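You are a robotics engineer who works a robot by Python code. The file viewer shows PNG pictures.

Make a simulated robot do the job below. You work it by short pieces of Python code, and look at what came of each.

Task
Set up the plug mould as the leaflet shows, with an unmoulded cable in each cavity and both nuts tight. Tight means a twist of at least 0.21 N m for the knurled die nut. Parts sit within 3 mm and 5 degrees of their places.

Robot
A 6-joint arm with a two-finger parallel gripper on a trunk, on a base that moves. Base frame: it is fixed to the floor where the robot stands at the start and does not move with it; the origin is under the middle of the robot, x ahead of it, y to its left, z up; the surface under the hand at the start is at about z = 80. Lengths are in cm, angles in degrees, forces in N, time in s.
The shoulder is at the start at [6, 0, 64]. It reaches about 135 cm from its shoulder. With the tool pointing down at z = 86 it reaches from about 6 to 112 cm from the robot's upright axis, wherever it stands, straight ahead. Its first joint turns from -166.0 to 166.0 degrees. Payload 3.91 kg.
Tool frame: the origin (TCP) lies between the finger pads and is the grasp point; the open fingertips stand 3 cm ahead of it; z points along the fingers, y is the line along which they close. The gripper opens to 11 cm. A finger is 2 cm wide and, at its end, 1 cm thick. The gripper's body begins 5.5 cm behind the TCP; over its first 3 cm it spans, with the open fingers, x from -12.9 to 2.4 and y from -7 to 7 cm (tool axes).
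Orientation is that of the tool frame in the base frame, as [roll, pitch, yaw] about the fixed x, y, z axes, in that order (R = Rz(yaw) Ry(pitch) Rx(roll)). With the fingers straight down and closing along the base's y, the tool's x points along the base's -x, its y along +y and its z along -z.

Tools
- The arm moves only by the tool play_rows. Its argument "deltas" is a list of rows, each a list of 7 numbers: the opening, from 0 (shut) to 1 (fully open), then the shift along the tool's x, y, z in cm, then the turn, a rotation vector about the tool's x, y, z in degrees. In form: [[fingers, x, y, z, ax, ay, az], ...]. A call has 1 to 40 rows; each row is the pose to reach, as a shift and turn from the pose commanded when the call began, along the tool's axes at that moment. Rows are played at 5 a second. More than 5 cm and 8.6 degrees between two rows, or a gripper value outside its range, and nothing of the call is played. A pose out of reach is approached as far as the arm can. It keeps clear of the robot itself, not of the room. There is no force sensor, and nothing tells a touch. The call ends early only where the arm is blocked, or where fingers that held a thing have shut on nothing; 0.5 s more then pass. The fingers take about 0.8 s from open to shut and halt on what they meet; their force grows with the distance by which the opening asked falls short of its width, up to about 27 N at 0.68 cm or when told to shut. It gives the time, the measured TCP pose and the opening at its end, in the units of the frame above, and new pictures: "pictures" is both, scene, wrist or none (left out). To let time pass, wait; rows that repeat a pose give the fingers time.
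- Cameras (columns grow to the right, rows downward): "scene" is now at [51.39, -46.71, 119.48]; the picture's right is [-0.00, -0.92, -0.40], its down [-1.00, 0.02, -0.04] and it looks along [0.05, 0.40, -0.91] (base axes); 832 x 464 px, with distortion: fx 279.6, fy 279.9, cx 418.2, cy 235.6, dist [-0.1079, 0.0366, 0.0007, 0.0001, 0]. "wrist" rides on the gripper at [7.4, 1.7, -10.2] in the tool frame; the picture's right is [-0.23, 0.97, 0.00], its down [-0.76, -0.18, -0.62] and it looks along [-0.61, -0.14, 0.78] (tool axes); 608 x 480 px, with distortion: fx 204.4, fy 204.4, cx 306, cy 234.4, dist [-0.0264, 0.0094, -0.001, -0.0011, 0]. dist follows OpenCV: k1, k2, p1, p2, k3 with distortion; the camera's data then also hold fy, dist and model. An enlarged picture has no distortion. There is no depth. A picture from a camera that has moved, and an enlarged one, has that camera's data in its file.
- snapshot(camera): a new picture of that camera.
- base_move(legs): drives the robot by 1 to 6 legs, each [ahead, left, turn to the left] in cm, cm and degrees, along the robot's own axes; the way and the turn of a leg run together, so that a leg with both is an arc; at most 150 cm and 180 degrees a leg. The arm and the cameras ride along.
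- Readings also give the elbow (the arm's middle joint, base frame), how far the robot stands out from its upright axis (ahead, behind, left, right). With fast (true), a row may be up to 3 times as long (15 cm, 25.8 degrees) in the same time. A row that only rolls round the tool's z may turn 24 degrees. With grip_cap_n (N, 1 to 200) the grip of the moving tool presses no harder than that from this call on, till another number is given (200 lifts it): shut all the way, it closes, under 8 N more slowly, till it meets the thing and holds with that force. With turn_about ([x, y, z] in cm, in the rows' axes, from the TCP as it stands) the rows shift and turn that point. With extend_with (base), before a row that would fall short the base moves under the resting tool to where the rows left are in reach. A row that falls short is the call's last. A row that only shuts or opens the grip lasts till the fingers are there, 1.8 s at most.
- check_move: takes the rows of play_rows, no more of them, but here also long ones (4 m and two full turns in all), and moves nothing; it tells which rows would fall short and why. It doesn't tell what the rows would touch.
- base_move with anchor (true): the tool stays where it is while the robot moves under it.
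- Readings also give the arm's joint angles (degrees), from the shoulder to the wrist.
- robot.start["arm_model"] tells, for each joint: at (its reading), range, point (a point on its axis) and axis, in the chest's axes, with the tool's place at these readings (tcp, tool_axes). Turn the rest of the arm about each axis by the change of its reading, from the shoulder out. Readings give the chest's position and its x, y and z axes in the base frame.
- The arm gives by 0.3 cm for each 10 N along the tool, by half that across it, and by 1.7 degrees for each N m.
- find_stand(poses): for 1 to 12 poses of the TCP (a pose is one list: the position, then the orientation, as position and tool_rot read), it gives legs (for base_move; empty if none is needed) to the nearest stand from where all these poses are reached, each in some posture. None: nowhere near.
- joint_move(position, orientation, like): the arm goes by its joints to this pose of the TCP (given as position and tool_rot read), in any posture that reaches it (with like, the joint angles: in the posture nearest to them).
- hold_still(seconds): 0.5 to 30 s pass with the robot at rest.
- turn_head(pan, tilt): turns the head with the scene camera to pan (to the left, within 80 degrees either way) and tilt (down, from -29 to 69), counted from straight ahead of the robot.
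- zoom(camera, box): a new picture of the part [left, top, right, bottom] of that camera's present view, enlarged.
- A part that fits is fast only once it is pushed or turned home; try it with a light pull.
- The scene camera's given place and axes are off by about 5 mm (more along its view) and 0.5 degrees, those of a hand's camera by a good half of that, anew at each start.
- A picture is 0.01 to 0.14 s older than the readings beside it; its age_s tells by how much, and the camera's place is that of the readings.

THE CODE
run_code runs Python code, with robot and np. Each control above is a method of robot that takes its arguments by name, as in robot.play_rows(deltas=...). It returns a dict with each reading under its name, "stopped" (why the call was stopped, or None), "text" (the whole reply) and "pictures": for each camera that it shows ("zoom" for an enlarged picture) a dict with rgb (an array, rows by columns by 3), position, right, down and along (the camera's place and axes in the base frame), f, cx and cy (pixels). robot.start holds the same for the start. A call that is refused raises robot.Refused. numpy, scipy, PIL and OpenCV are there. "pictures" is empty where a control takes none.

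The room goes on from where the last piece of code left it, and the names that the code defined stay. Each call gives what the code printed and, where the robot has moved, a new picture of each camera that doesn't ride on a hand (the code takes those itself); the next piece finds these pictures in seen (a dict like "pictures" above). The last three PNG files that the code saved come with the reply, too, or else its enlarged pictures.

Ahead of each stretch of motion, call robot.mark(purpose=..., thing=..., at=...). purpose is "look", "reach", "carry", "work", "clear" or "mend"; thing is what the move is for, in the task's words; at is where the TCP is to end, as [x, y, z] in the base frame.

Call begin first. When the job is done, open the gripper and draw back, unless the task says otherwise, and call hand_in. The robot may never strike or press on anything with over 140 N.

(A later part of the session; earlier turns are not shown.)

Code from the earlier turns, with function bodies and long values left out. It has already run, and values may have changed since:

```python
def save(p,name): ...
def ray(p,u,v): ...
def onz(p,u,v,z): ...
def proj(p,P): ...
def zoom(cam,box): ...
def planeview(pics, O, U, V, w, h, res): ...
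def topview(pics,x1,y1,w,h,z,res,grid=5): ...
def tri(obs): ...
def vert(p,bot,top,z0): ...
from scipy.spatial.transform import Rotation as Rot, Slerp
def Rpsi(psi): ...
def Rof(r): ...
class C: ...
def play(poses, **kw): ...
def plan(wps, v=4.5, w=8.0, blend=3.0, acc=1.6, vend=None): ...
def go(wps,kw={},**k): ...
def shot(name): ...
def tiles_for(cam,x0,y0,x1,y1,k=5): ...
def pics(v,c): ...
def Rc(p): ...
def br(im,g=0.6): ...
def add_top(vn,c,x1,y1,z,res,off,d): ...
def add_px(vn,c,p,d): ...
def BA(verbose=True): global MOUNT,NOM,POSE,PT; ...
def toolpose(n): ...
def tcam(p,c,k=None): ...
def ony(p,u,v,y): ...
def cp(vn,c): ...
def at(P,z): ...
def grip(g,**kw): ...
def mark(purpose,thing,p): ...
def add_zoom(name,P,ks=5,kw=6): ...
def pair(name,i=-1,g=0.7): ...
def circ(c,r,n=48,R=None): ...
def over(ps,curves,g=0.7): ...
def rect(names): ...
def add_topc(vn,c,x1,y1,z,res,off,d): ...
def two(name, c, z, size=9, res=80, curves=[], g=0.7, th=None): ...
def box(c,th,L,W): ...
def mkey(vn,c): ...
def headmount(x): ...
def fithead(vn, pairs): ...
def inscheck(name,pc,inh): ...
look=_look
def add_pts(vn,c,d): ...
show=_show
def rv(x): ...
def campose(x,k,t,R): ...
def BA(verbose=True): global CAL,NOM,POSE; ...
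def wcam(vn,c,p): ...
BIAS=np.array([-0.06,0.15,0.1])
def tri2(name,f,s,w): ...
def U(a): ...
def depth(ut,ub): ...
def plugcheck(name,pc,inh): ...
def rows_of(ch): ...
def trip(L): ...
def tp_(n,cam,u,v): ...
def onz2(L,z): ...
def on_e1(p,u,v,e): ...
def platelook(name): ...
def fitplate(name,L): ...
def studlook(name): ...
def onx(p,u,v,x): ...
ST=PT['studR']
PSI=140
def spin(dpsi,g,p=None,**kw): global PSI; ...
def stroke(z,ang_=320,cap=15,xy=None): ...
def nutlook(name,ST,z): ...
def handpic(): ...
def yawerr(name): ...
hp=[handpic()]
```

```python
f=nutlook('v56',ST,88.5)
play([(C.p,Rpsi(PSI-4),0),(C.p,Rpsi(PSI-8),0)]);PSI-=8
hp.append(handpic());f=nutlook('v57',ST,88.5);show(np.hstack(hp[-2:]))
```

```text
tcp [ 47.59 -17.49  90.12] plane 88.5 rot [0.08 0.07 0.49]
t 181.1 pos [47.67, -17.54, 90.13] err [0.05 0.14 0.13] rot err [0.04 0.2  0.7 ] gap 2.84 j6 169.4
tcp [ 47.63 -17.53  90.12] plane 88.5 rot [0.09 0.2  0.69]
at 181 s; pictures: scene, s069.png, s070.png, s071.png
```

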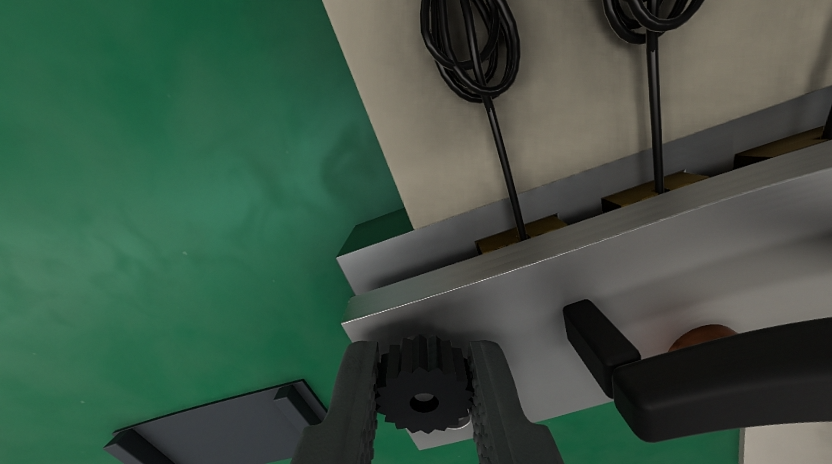

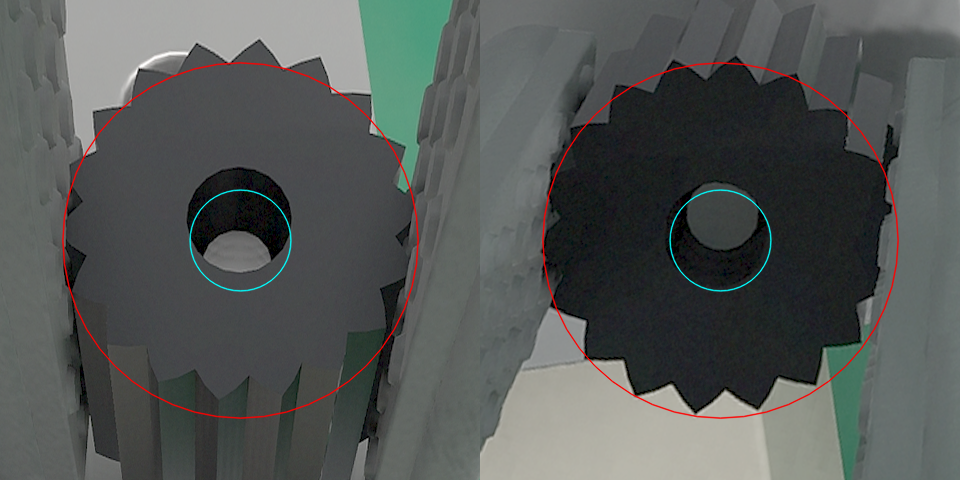

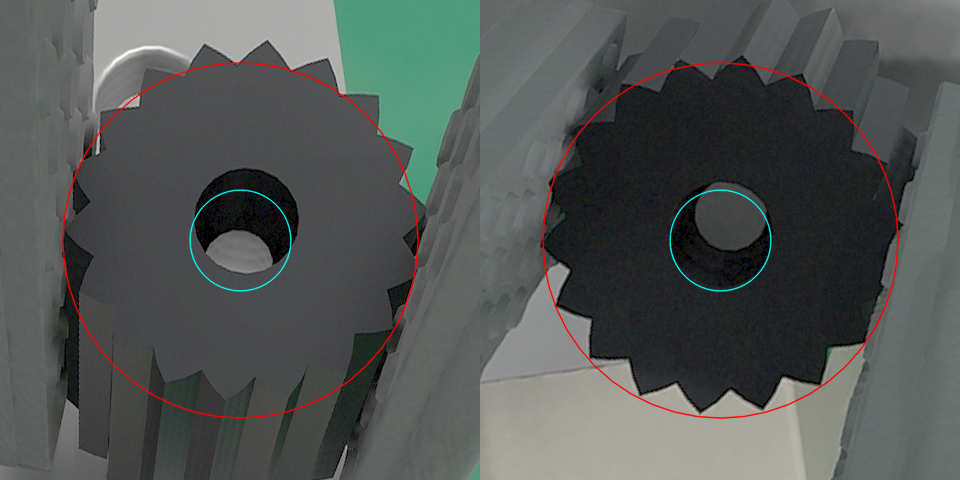

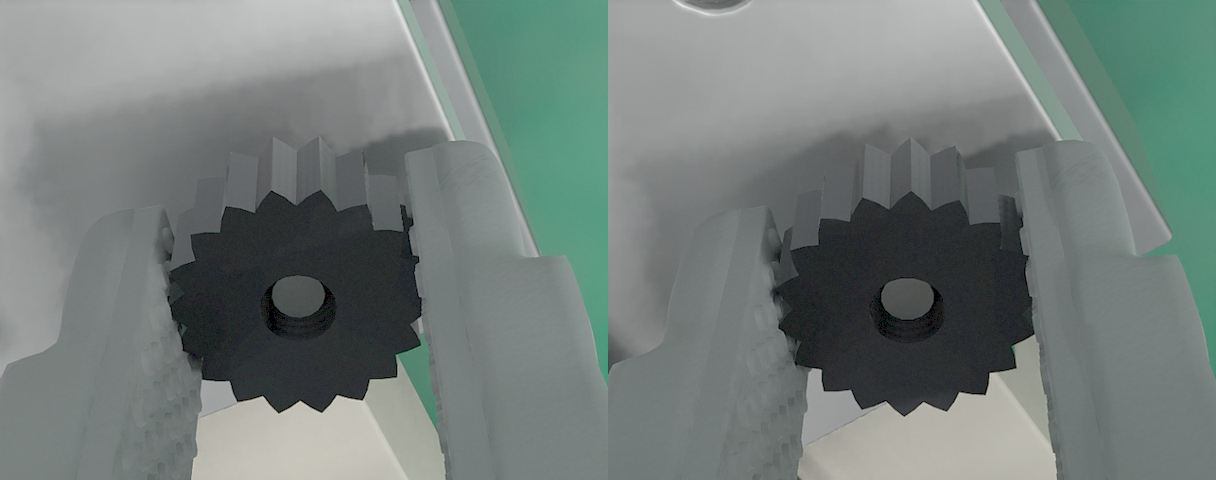

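```python
c=np.array([33.87,35.15,81.93]);RA=Rpsi(-10)
mark('clear','right nut',at(C.p,96));grip(4.4);print('released yaw',yawerr('v58'))
mark('reach','left nut',at(c,83.4))
p0=at(C.p,96.5);p1=at(c-BIAS,95)
go([(p0,Rpsi(PSI+15),4.4),((p0+p1)/2,Rpsi(-100),4.4),(p1,Rpsi(-22),4.4),(at(p1,86),RA,4.4)],blend=2.5,w=8.4);PSI=-10
look('v59',c,4,5);f=two('v59',c,81.93,size=6,res=100,curves=[circ(c,1.5),circ(c,.42)],th=0,g=.5);print(toolpose('v59')[0],c)
```

```text
t 181.7 pos [47.62, -17.73, 90.16] err [ 0.   -0.05  0.16] rot err [ 0.07 -0.12  0.  ] gap 4.42 j6 169.9
released yaw -0.012439593534837574
t 187.4 pos [33.89, 35.28, 86.06] err [-0.04  0.28  0.06] rot err [-0.23 -0.16 -0.  ] gap 4.42 j6 62.0
[33.92 35.24 86.05] [33.87 35.15 81.93]
at 187 s; pictures: scene, s072.png
```

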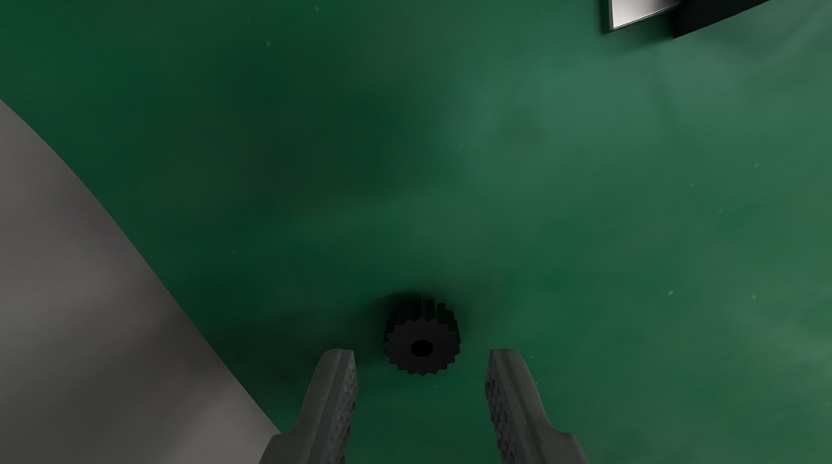

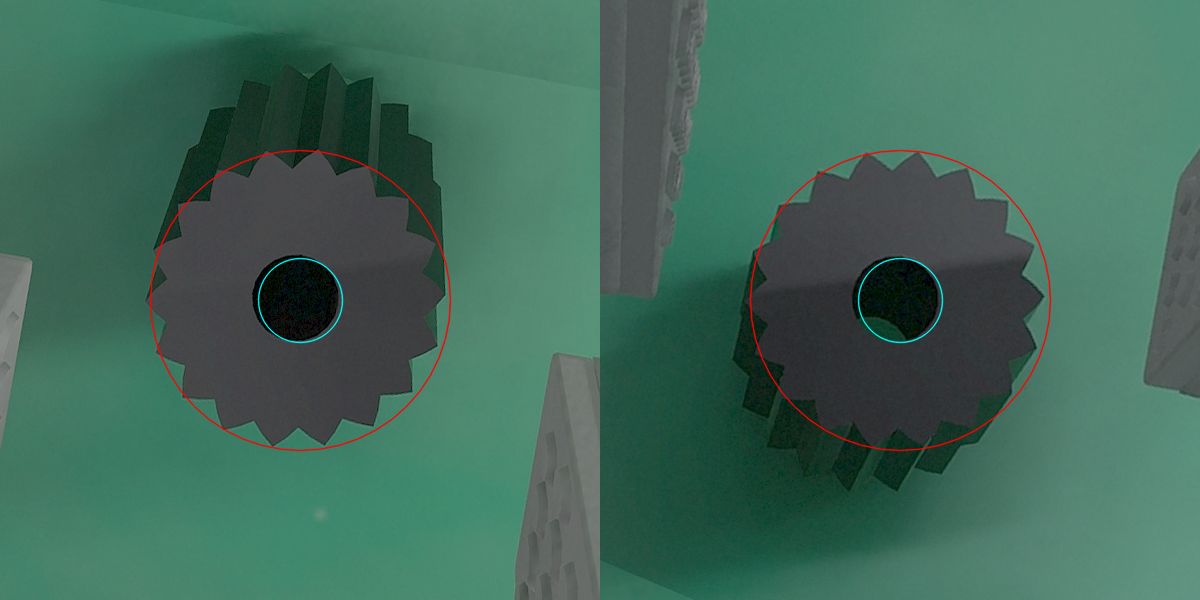

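```python
q=C.p+[-0.02,-0.04,0]
go([(at(q,83.38),RA,4.2)],v=1.5,acc=0.6);grip(0)
ST=PT['studL'];q=at(ST-[-0.05,0.16,0],92.1);PSI=166
mark('carry','left nut',at(q,90.6))
go([(at(C.p,95.5),Rpsi(12),0),(at(q,95.5),Rpsi(PSI-4),0),(q,Rpsi(PSI),0)],blend=2.5,vend=1.0,w=8.4)
f=nutlook('v60',ST,90.7);a,b=add_zoom('v60',at(ST,88),4,5);pair('v60',g=.5);print(proj(a,at(ST,86.53)),proj(b,at(ST,86.53)))
```

```text
t 189.4 pos [33.87, 35.23, 83.48] err [-0.04  0.27  0.1 ] rot err [-0.21 -0.06 -0.  ] gap 4.13 j6 61.9
t 190.4 pos [33.86, 35.21, 83.47] err [-0.05  0.25  0.09] rot err [-0.31 -0.05 -0.  ] gap 2.8 j6 61.9
t 195.9 pos [44.45, 2.03, 92.14] err [-0.32 -0.1   0.04] rot err [-0.44 -0.1  -0.1 ] gap 2.8 j6 -162.5
tcp [44.57  2.16 92.09] plane 90.7 rot [-0.33 -0.04 -0.1 ]
[410.   124.89] [304.04 200.1 ]
at 196 s; pictures: scene, s073.png, s074.png
```

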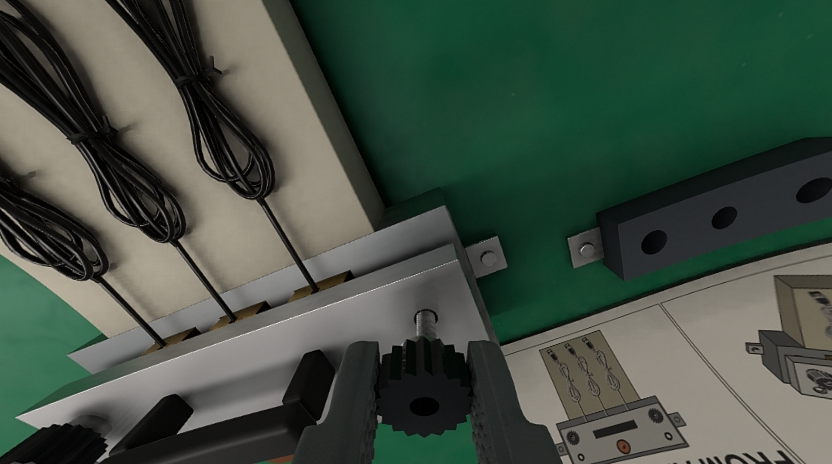

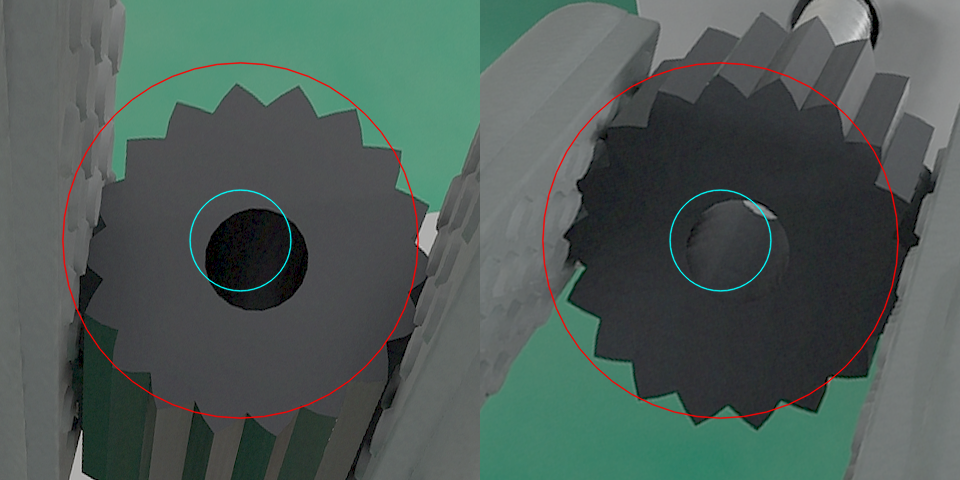

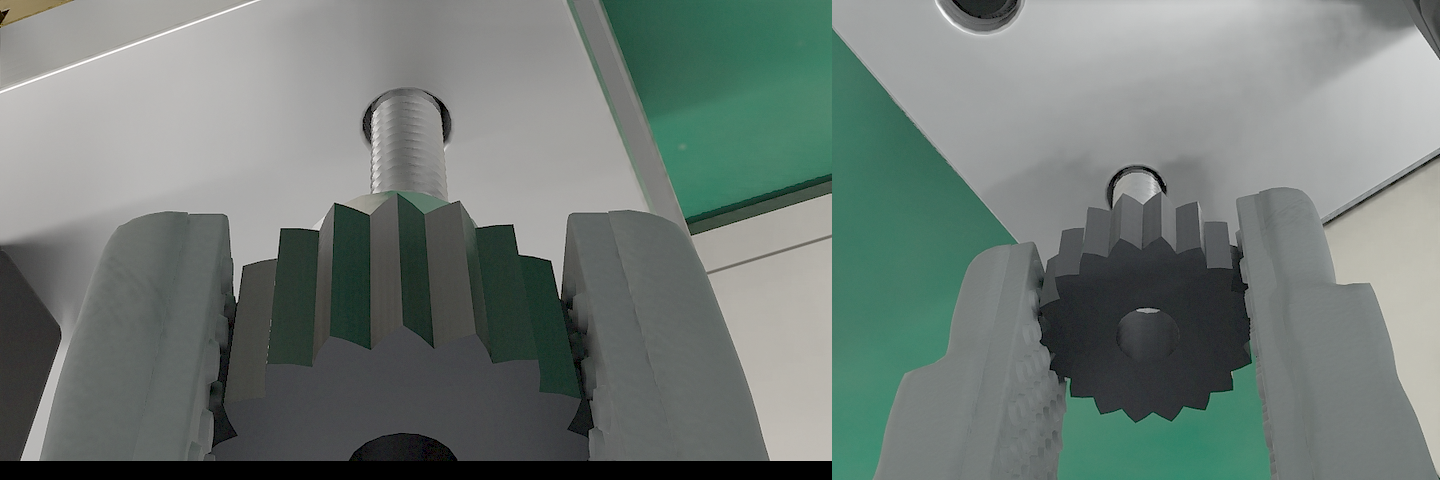

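```python
n=tri2('v60',f,(256.5,259.5),(738,250));hs=tri([(a,407,124),(b,305,195)])[0];print(n,hs,ST)
d=at((hs+ST)/2-n,0);q=C.p+d;print(d)
mark('work','left nut',at(q,90.6))
go([(at(q,91.9),Rpsi(PSI),0),(at(q,90.15),Rpsi(PSI),0)],v=0.5,acc=0.2)
f=nutlook('v61',ST,89.1)
```

```text
[44.61  2.14 90.66] [44.76  2.24 86.45] [44.72  2.29 88.17]
[0.13 0.12 0.  ]
t 197.5 pos [44.78, 2.23, 90.46] err [-0.11 -0.02  0.31] rot err [-0.32 -0.02 -0.1 ] gap 2.79 j6 -162.3
tcp [44.79  2.23 90.48] plane 89.1 rot [-0.25  0.06 -0.11]
at 198 s; pictures: scene, s075.png
```

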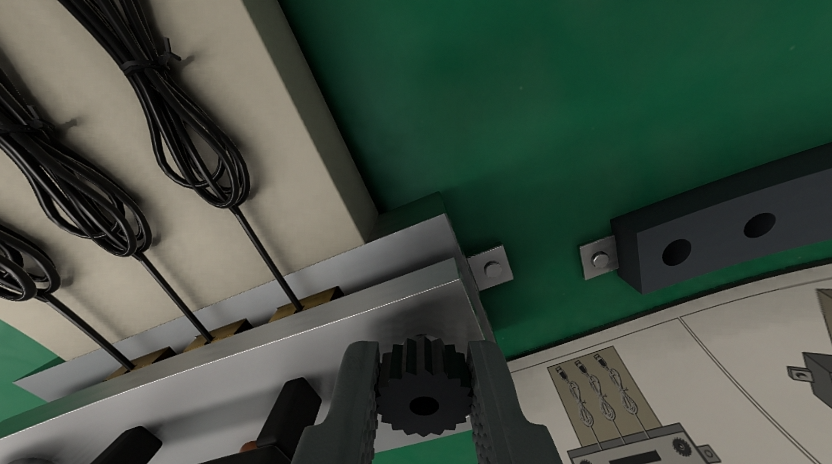

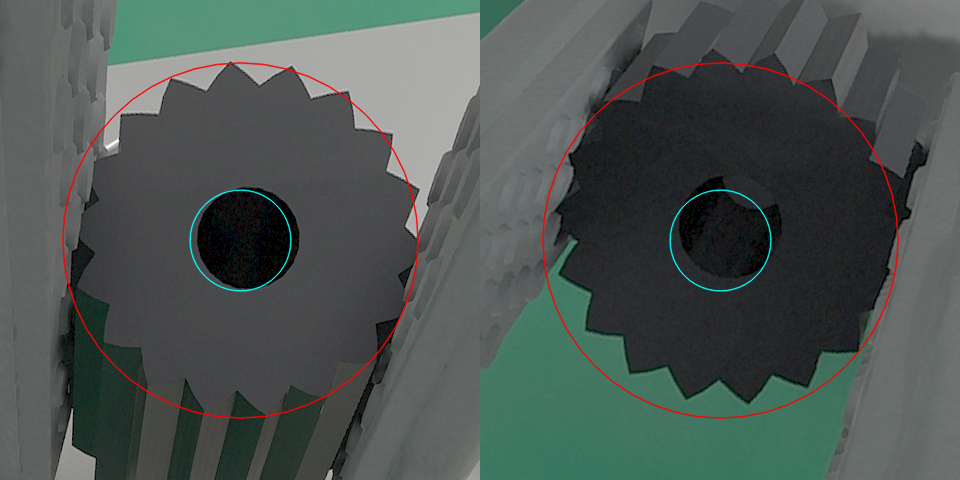

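```python
mark('work','left nut',at(ST,90.0))
r=spin(-325,0,at([44.8,2.17],90.15),grip_cap_n=15)
f=nutlook('v62',ST,88.94)
```

```text
t 201.3 pos [44.73, 2.2, 90.36] err [-0.07  0.03  0.21] rot err [-0.35  0.08  0.  ] gap 2.8 j6 162.5
tcp [44.74  2.28 90.36] plane 88.94 rot [-0.32 -0.01  0.  ]
at 201 s; pictures: scene, s076.png
```

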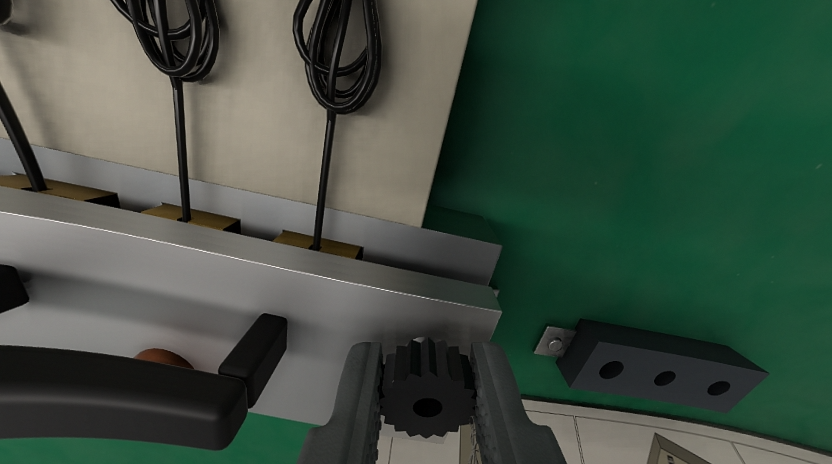

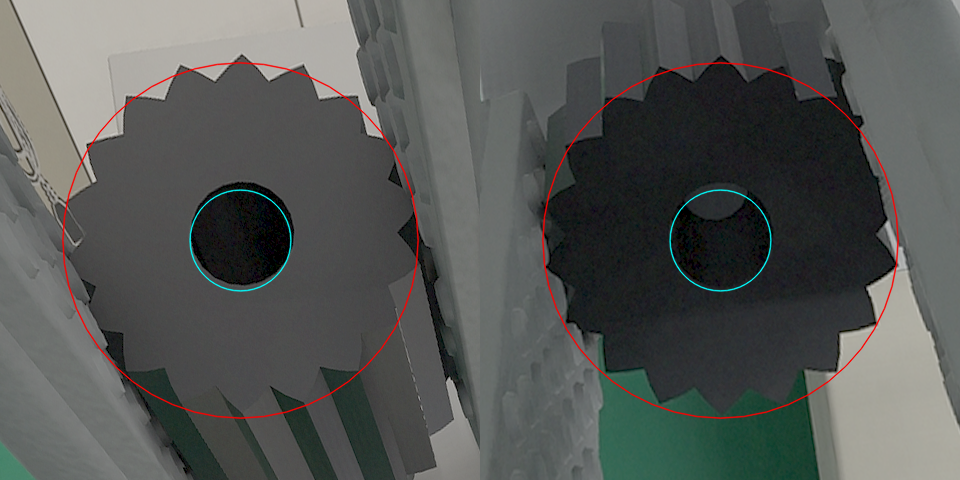

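```python
for z in (90.15,90.05,90.0):
    r=stroke(z)
    if r['stopped']: break
f=nutlook('v63',ST,88.6)
```

```text
t 201.9 pos [44.72, 2.18, 90.2] err [-0.08  0.01  0.05] rot err [-0.35  0.08  0.  ] gap 4.17 j6 162.5
t 205.5 pos [44.67, 2.21, 90.19] err [-0.13  0.04  0.04] rot err [ 0.09 -0.03  0.3 ] gap 4.17 j6 -158.0
t 206.5 pos [44.72, 2.23, 90.2] err [-0.08  0.06  0.05] rot err [ 0.19 -0.06  0.1 ] gap 2.86 j6 -157.8
t 210.1 pos [44.71, 2.24, 90.02] err [-0.09  0.07 -0.13] rot err [-0.19 -0.07  0.1 ] gap 2.86 j6 162.4
t 210.7 pos [44.75, 2.2, 90.31] err [-0.05  0.03  0.16] rot err [-0.13  0.06  0.1 ] gap 4.16 j6 162.4
t 214.3 pos [44.84, 2.27, 90.13] err [0.04 0.1  0.08] rot err [ 0.09 -0.03 -0.  ] gap 4.16 j6 -157.8
t 215.3 pos [44.82, 2.29, 90.13] err [0.02 0.12 0.08] rot err [ 0.1   0.28 -0.  ] gap 2.83 j6 -157.8
t 219.1 pos [44.79, 2.33, 89.96] err [-0.01  0.16 -0.09] rot err [-0.09 -0.04  0.  ] gap 2.76 j6 162.4
t 219.8 pos [44.83, 2.03, 90.17] err [ 0.03 -0.14  0.12] rot err [-0.09 -0.04  0.  ] gap 4.19 j6 162.4
t 223.3 pos [44.8, 2.08, 90.12] err [ 0.   -0.09  0.12] rot err [-0.16  0.16  0.1 ] gap 4.19 j6 -157.7
t 224.5 pos [44.69, 2.3, 90.11] err [-0.11  0.13  0.11] rot err [-0.22 -0.03  0.3 ] gap 2.85 j6 -157.7
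t 228.1 pos [44.75, 2.17, 89.95] err [-0.05  0.   -0.05] rot err [-0.09 -0.04 -0.1 ] gap 2.84 j6 162.6
tcp [44.77  2.25 89.97] plane 88.6 rot [-0.12 -0.02 -0.17]
at 228 s; pictures: scene, s077.png
```

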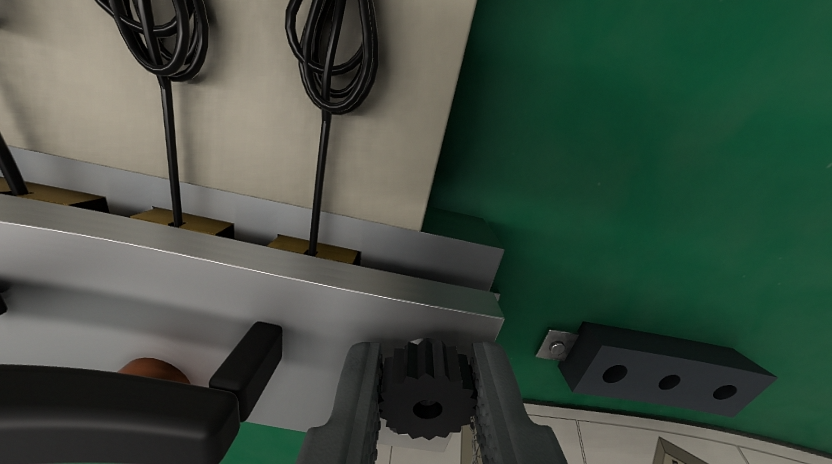

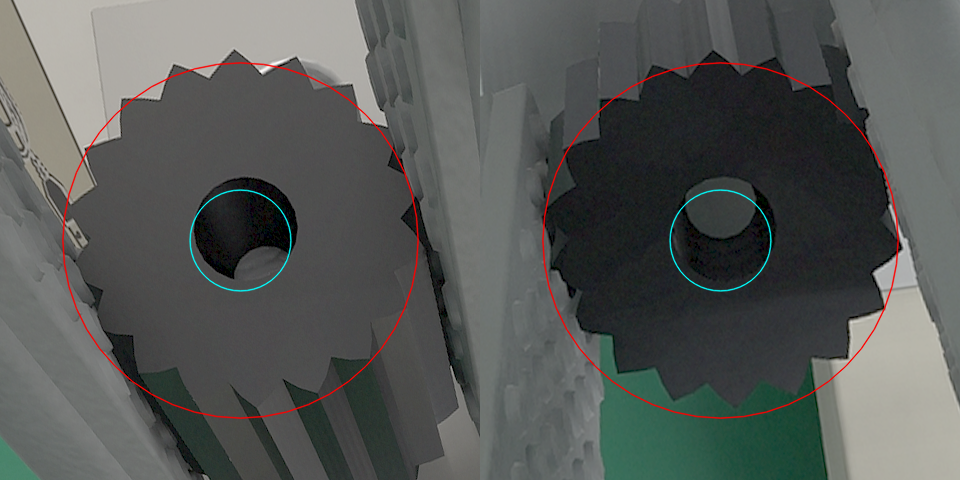

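```python
grip(4.2);spin(300,4.2);grip(0,grip_cap_n=200)
hp=[handpic()];print(yawerr('v64'))
spin(-230,0);hp.append(handpic());f=nutlook('v65',ST,88.53);show(np.hstack(hp))
```

```text
t 228.9 pos [44.81, 2.33, 90.07] err [0.01 0.16 0.07] rot err [-0.13  0.06 -0.1 ] gap 4.23 j6 162.7
t 232.2 pos [44.75, 2.2, 90.11] err [-0.05  0.03  0.11] rot err [-0.06 -0.08  0.1 ] gap 4.23 j6 -137.8
t 232.8 pos [44.73, 2.26, 90.04] err [-0.07  0.09  0.04] rot err [-0.06 -0.08  0.1 ] gap 2.79 j6 -137.7
0.0451457565762339
t 235.8 pos [44.75, 2.23, 89.99] err [-0.05  0.06 -0.01] rot err [-0.   0.1  0.1] gap 2.74 j6 92.2
tcp [44.71  2.25 90.02] plane 88.53 rot [0.03 0.02 0.1 ]
at 236 s; pictures: scene, s078.png, s079.png
```

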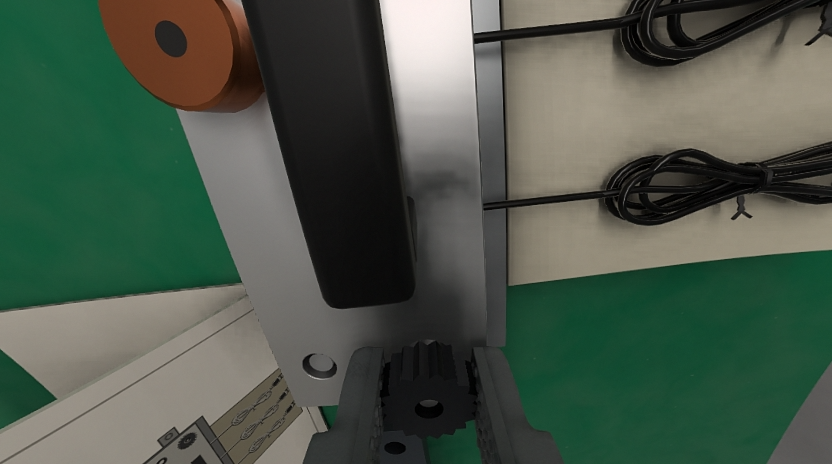

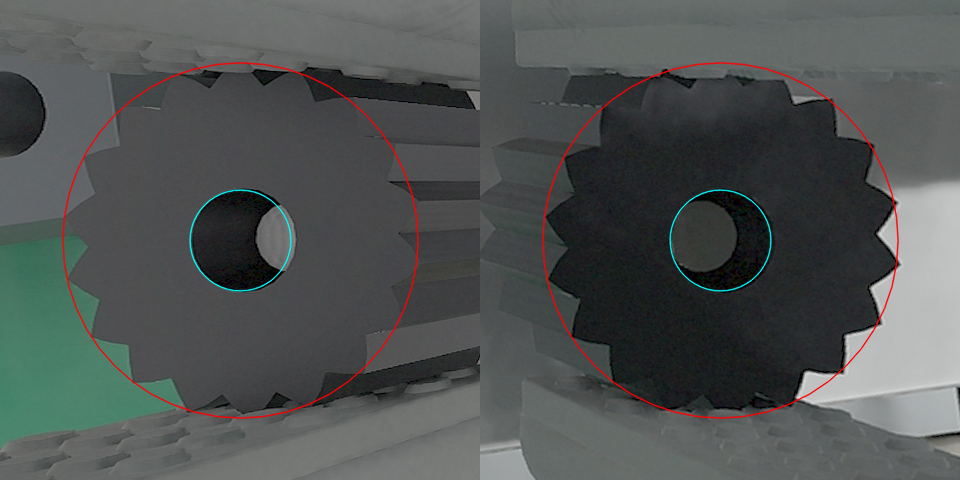

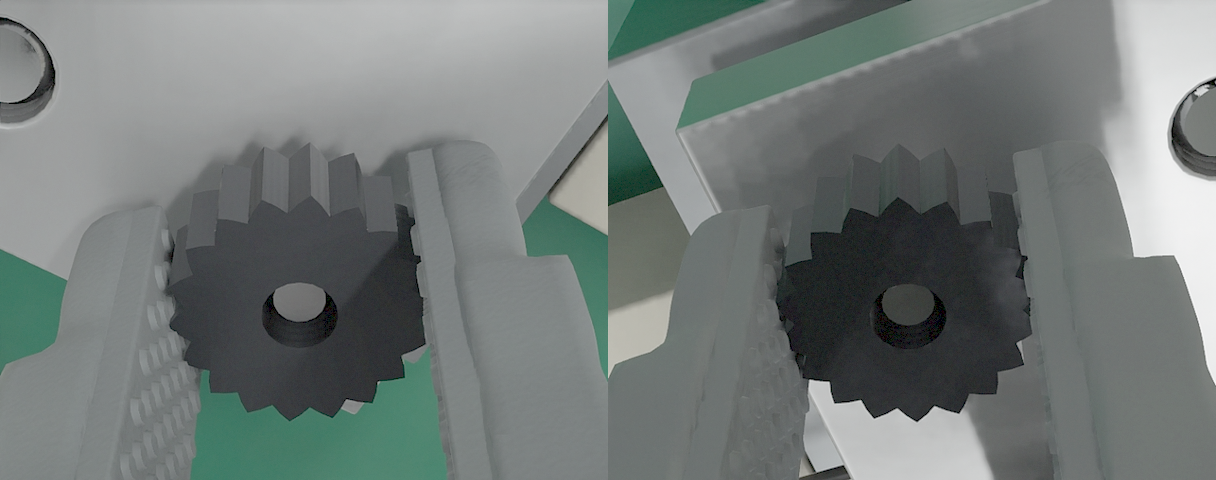

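```python
play([(C.p,Rpsi(PSI-a),0) for a in(6,13,20,25,27)]);PSI-=27
hp.append(handpic());f=nutlook('v66',ST,88.53);show(np.hstack(hp[-2:]))
```

```text
t 237.8 pos [44.75, 2.22, 90.02] err [-0.05  0.05  0.02] rot err [-0.09  0.04  0.3 ] gap 2.79 j6 119.2
tcp [44.77  2.23 90.04] plane 88.53 rot [-0.    0.04  0.19]
at 238 s; pictures: scene, s080.png, s081.png
```

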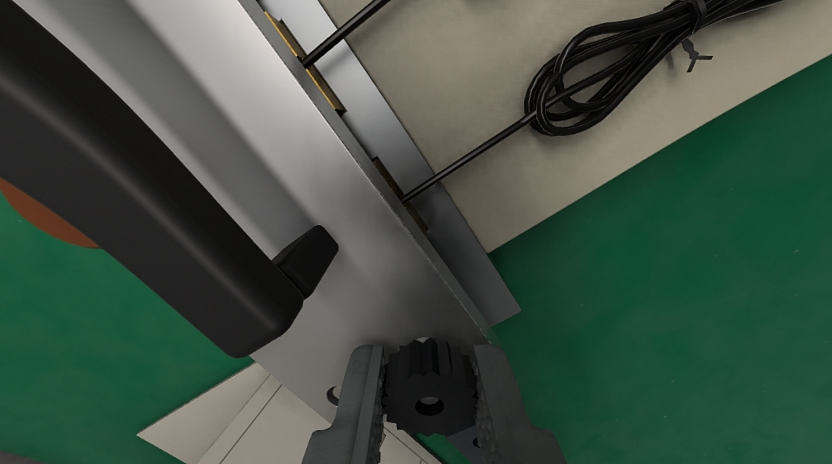

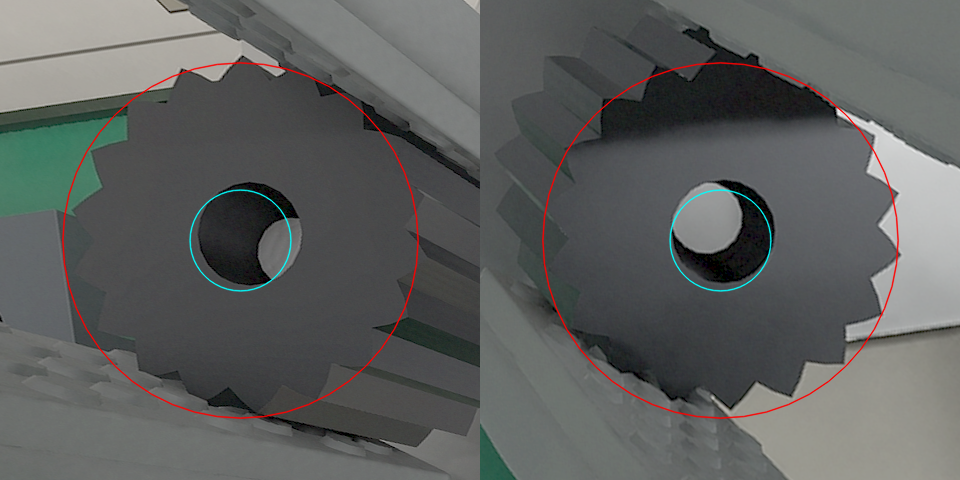

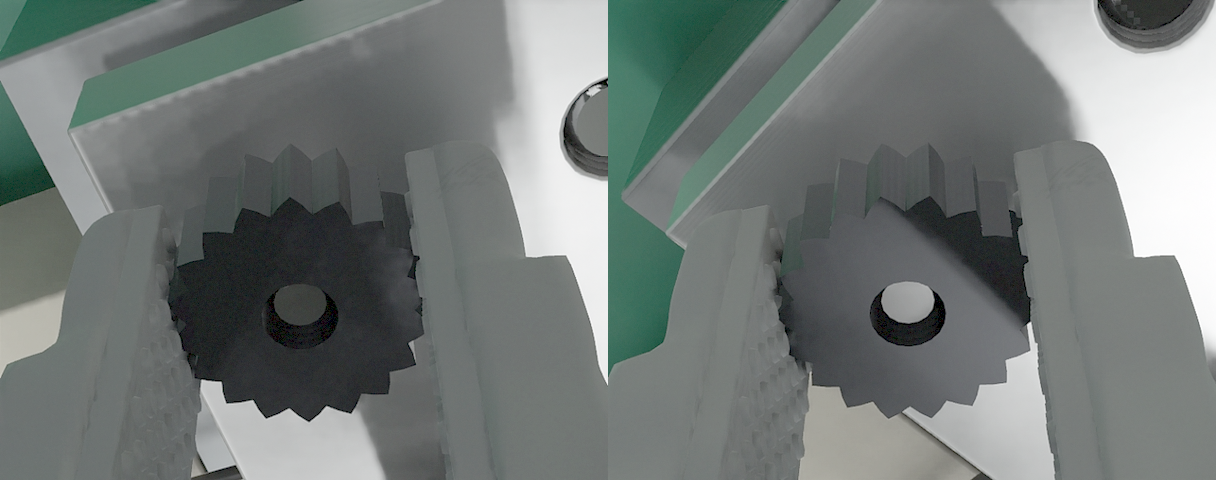

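```python
play([(C.p,Rpsi(PSI-a),0) for a in(4,8,11)]);PSI-=11
hp.append(handpic());f=nutlook('v67',ST,88.53);show(np.hstack(hp[-2:]))
```

```text
t 238.9 pos [44.87, 2.43, 90.19] err [0.07 0.26 0.19] rot err [-0.04 -0.22  0.9 ] gap 2.77 j6 129.9
tcp [44.83  2.46 90.09] plane 88.53 rot [-0.07 -0.17  0.79]
at 239 s; pictures: scene, s082.png, s083.png
```

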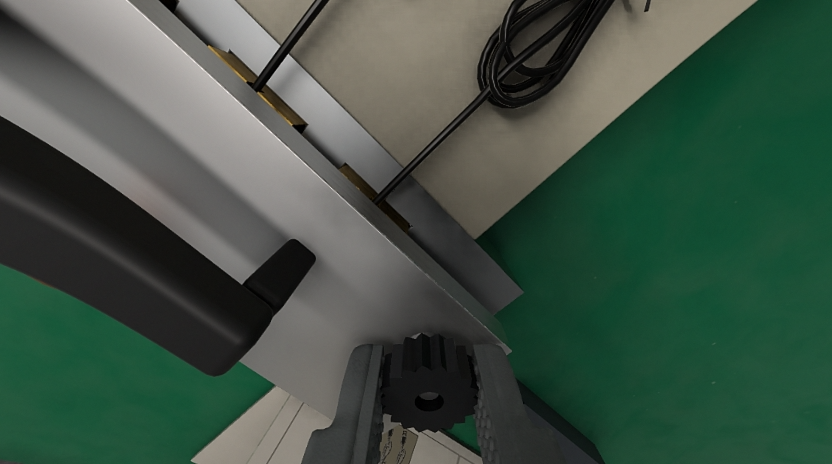

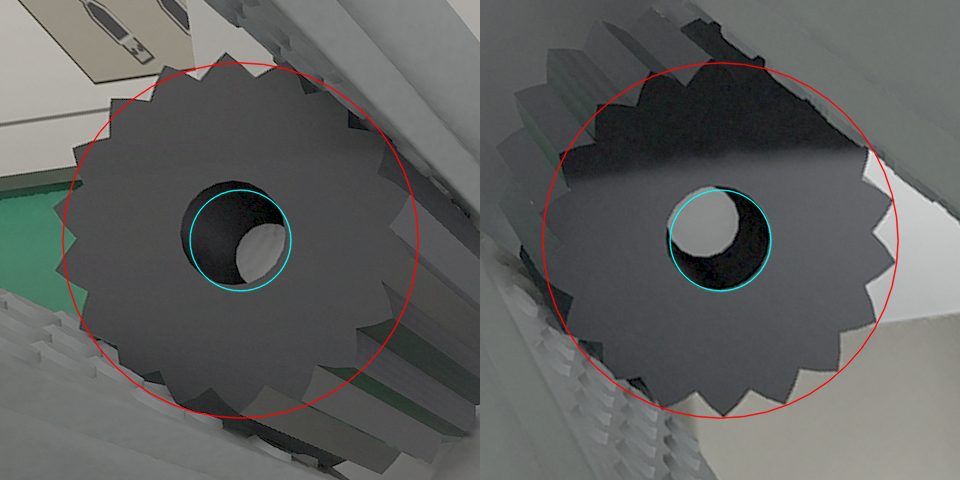

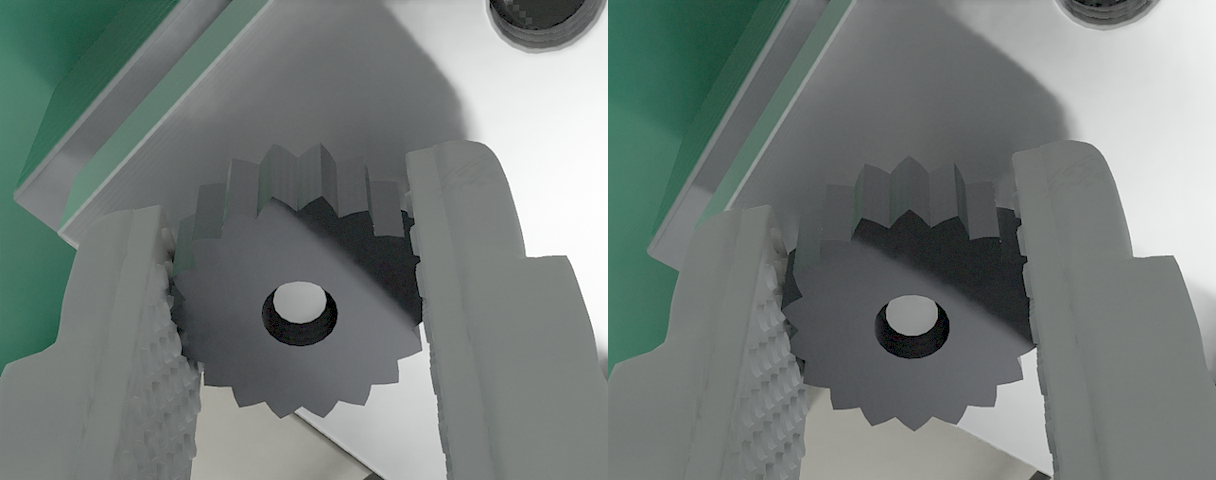

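```python
mark('clear','left nut',[40,0,112]);grip(4.4);print('released yaw',yawerr('v68'))
go([(at(C.p,98),C.R,4.6),([40,0,112],C.R,11)],blend=3)
v=shot('v69');v['sz']=tiles_for('scene',250,30,640,400,3.5);v['wz']=tiles_for('wrist',200,30,420,260,4)
show(br(np.hstack([topview(cp('v69',c),57,9,33,36,86.5,24,grid=0) for c in('scene','wrist')]),.7))
show(br(np.hstack([topview(cp(n,'scene'),80,50,70,45,80,11,grid=5) for n in('v0','v69')]),.8))
```

```text
t 239.7 pos [44.57, 2.43, 90.02] err [-0.23  0.26  0.02] rot err [ 0.02 -0.14 -0.  ] gap 4.38 j6 130.6
released yaw 0.018774575860490784
t 241.7 pos [39.83, 0.06, 112.0] err [-0.17  0.06  0.  ] rot err [ 0.04 -0.28 -0.1 ] gap 11.02 j6 127.2
at 242 s; pictures: scene, s084.png, s085.png
```

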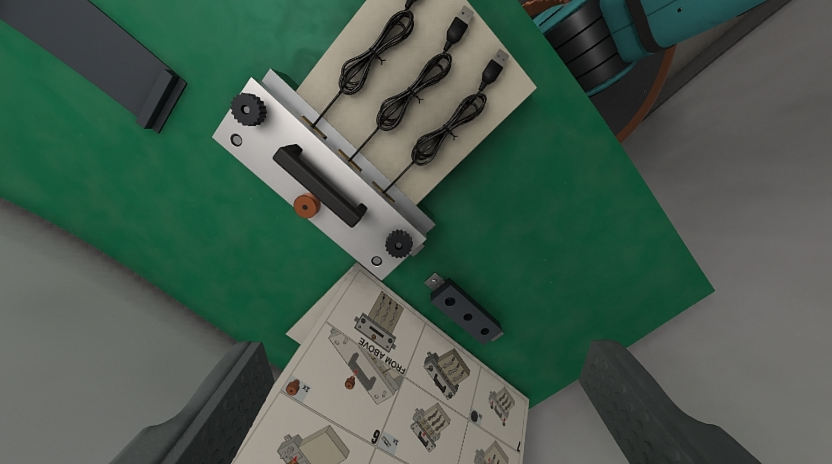

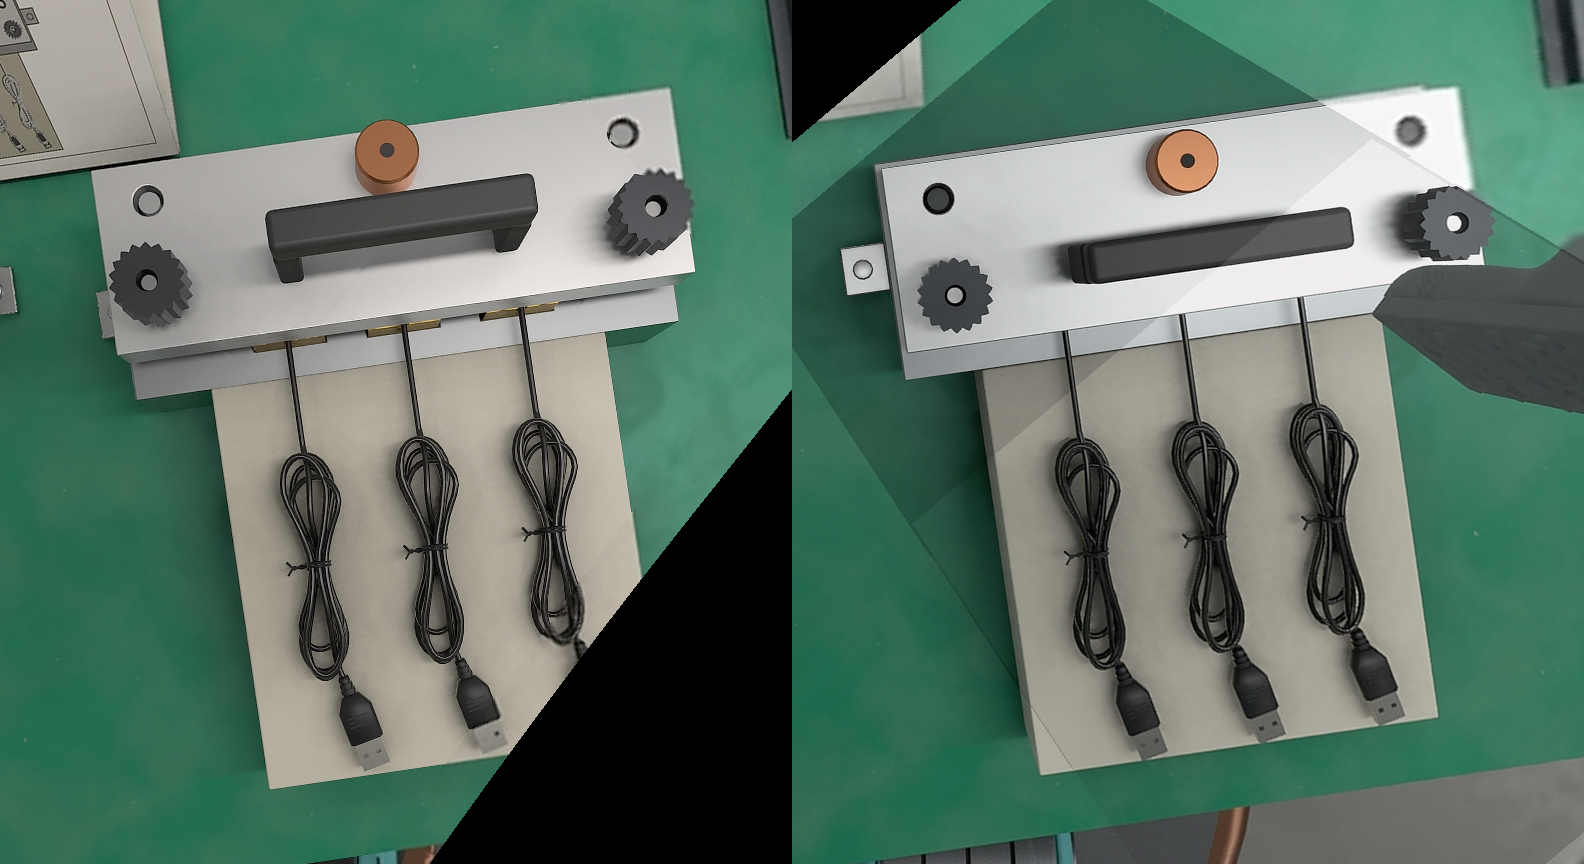

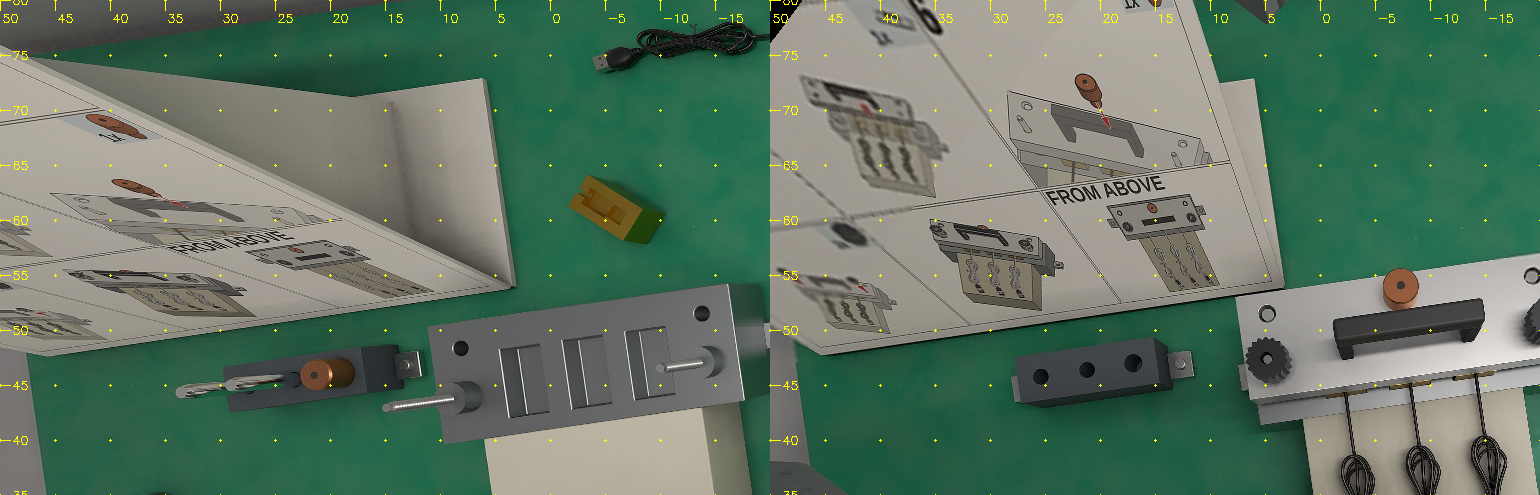

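Request:
hand_in()

```text
Handed in.
```

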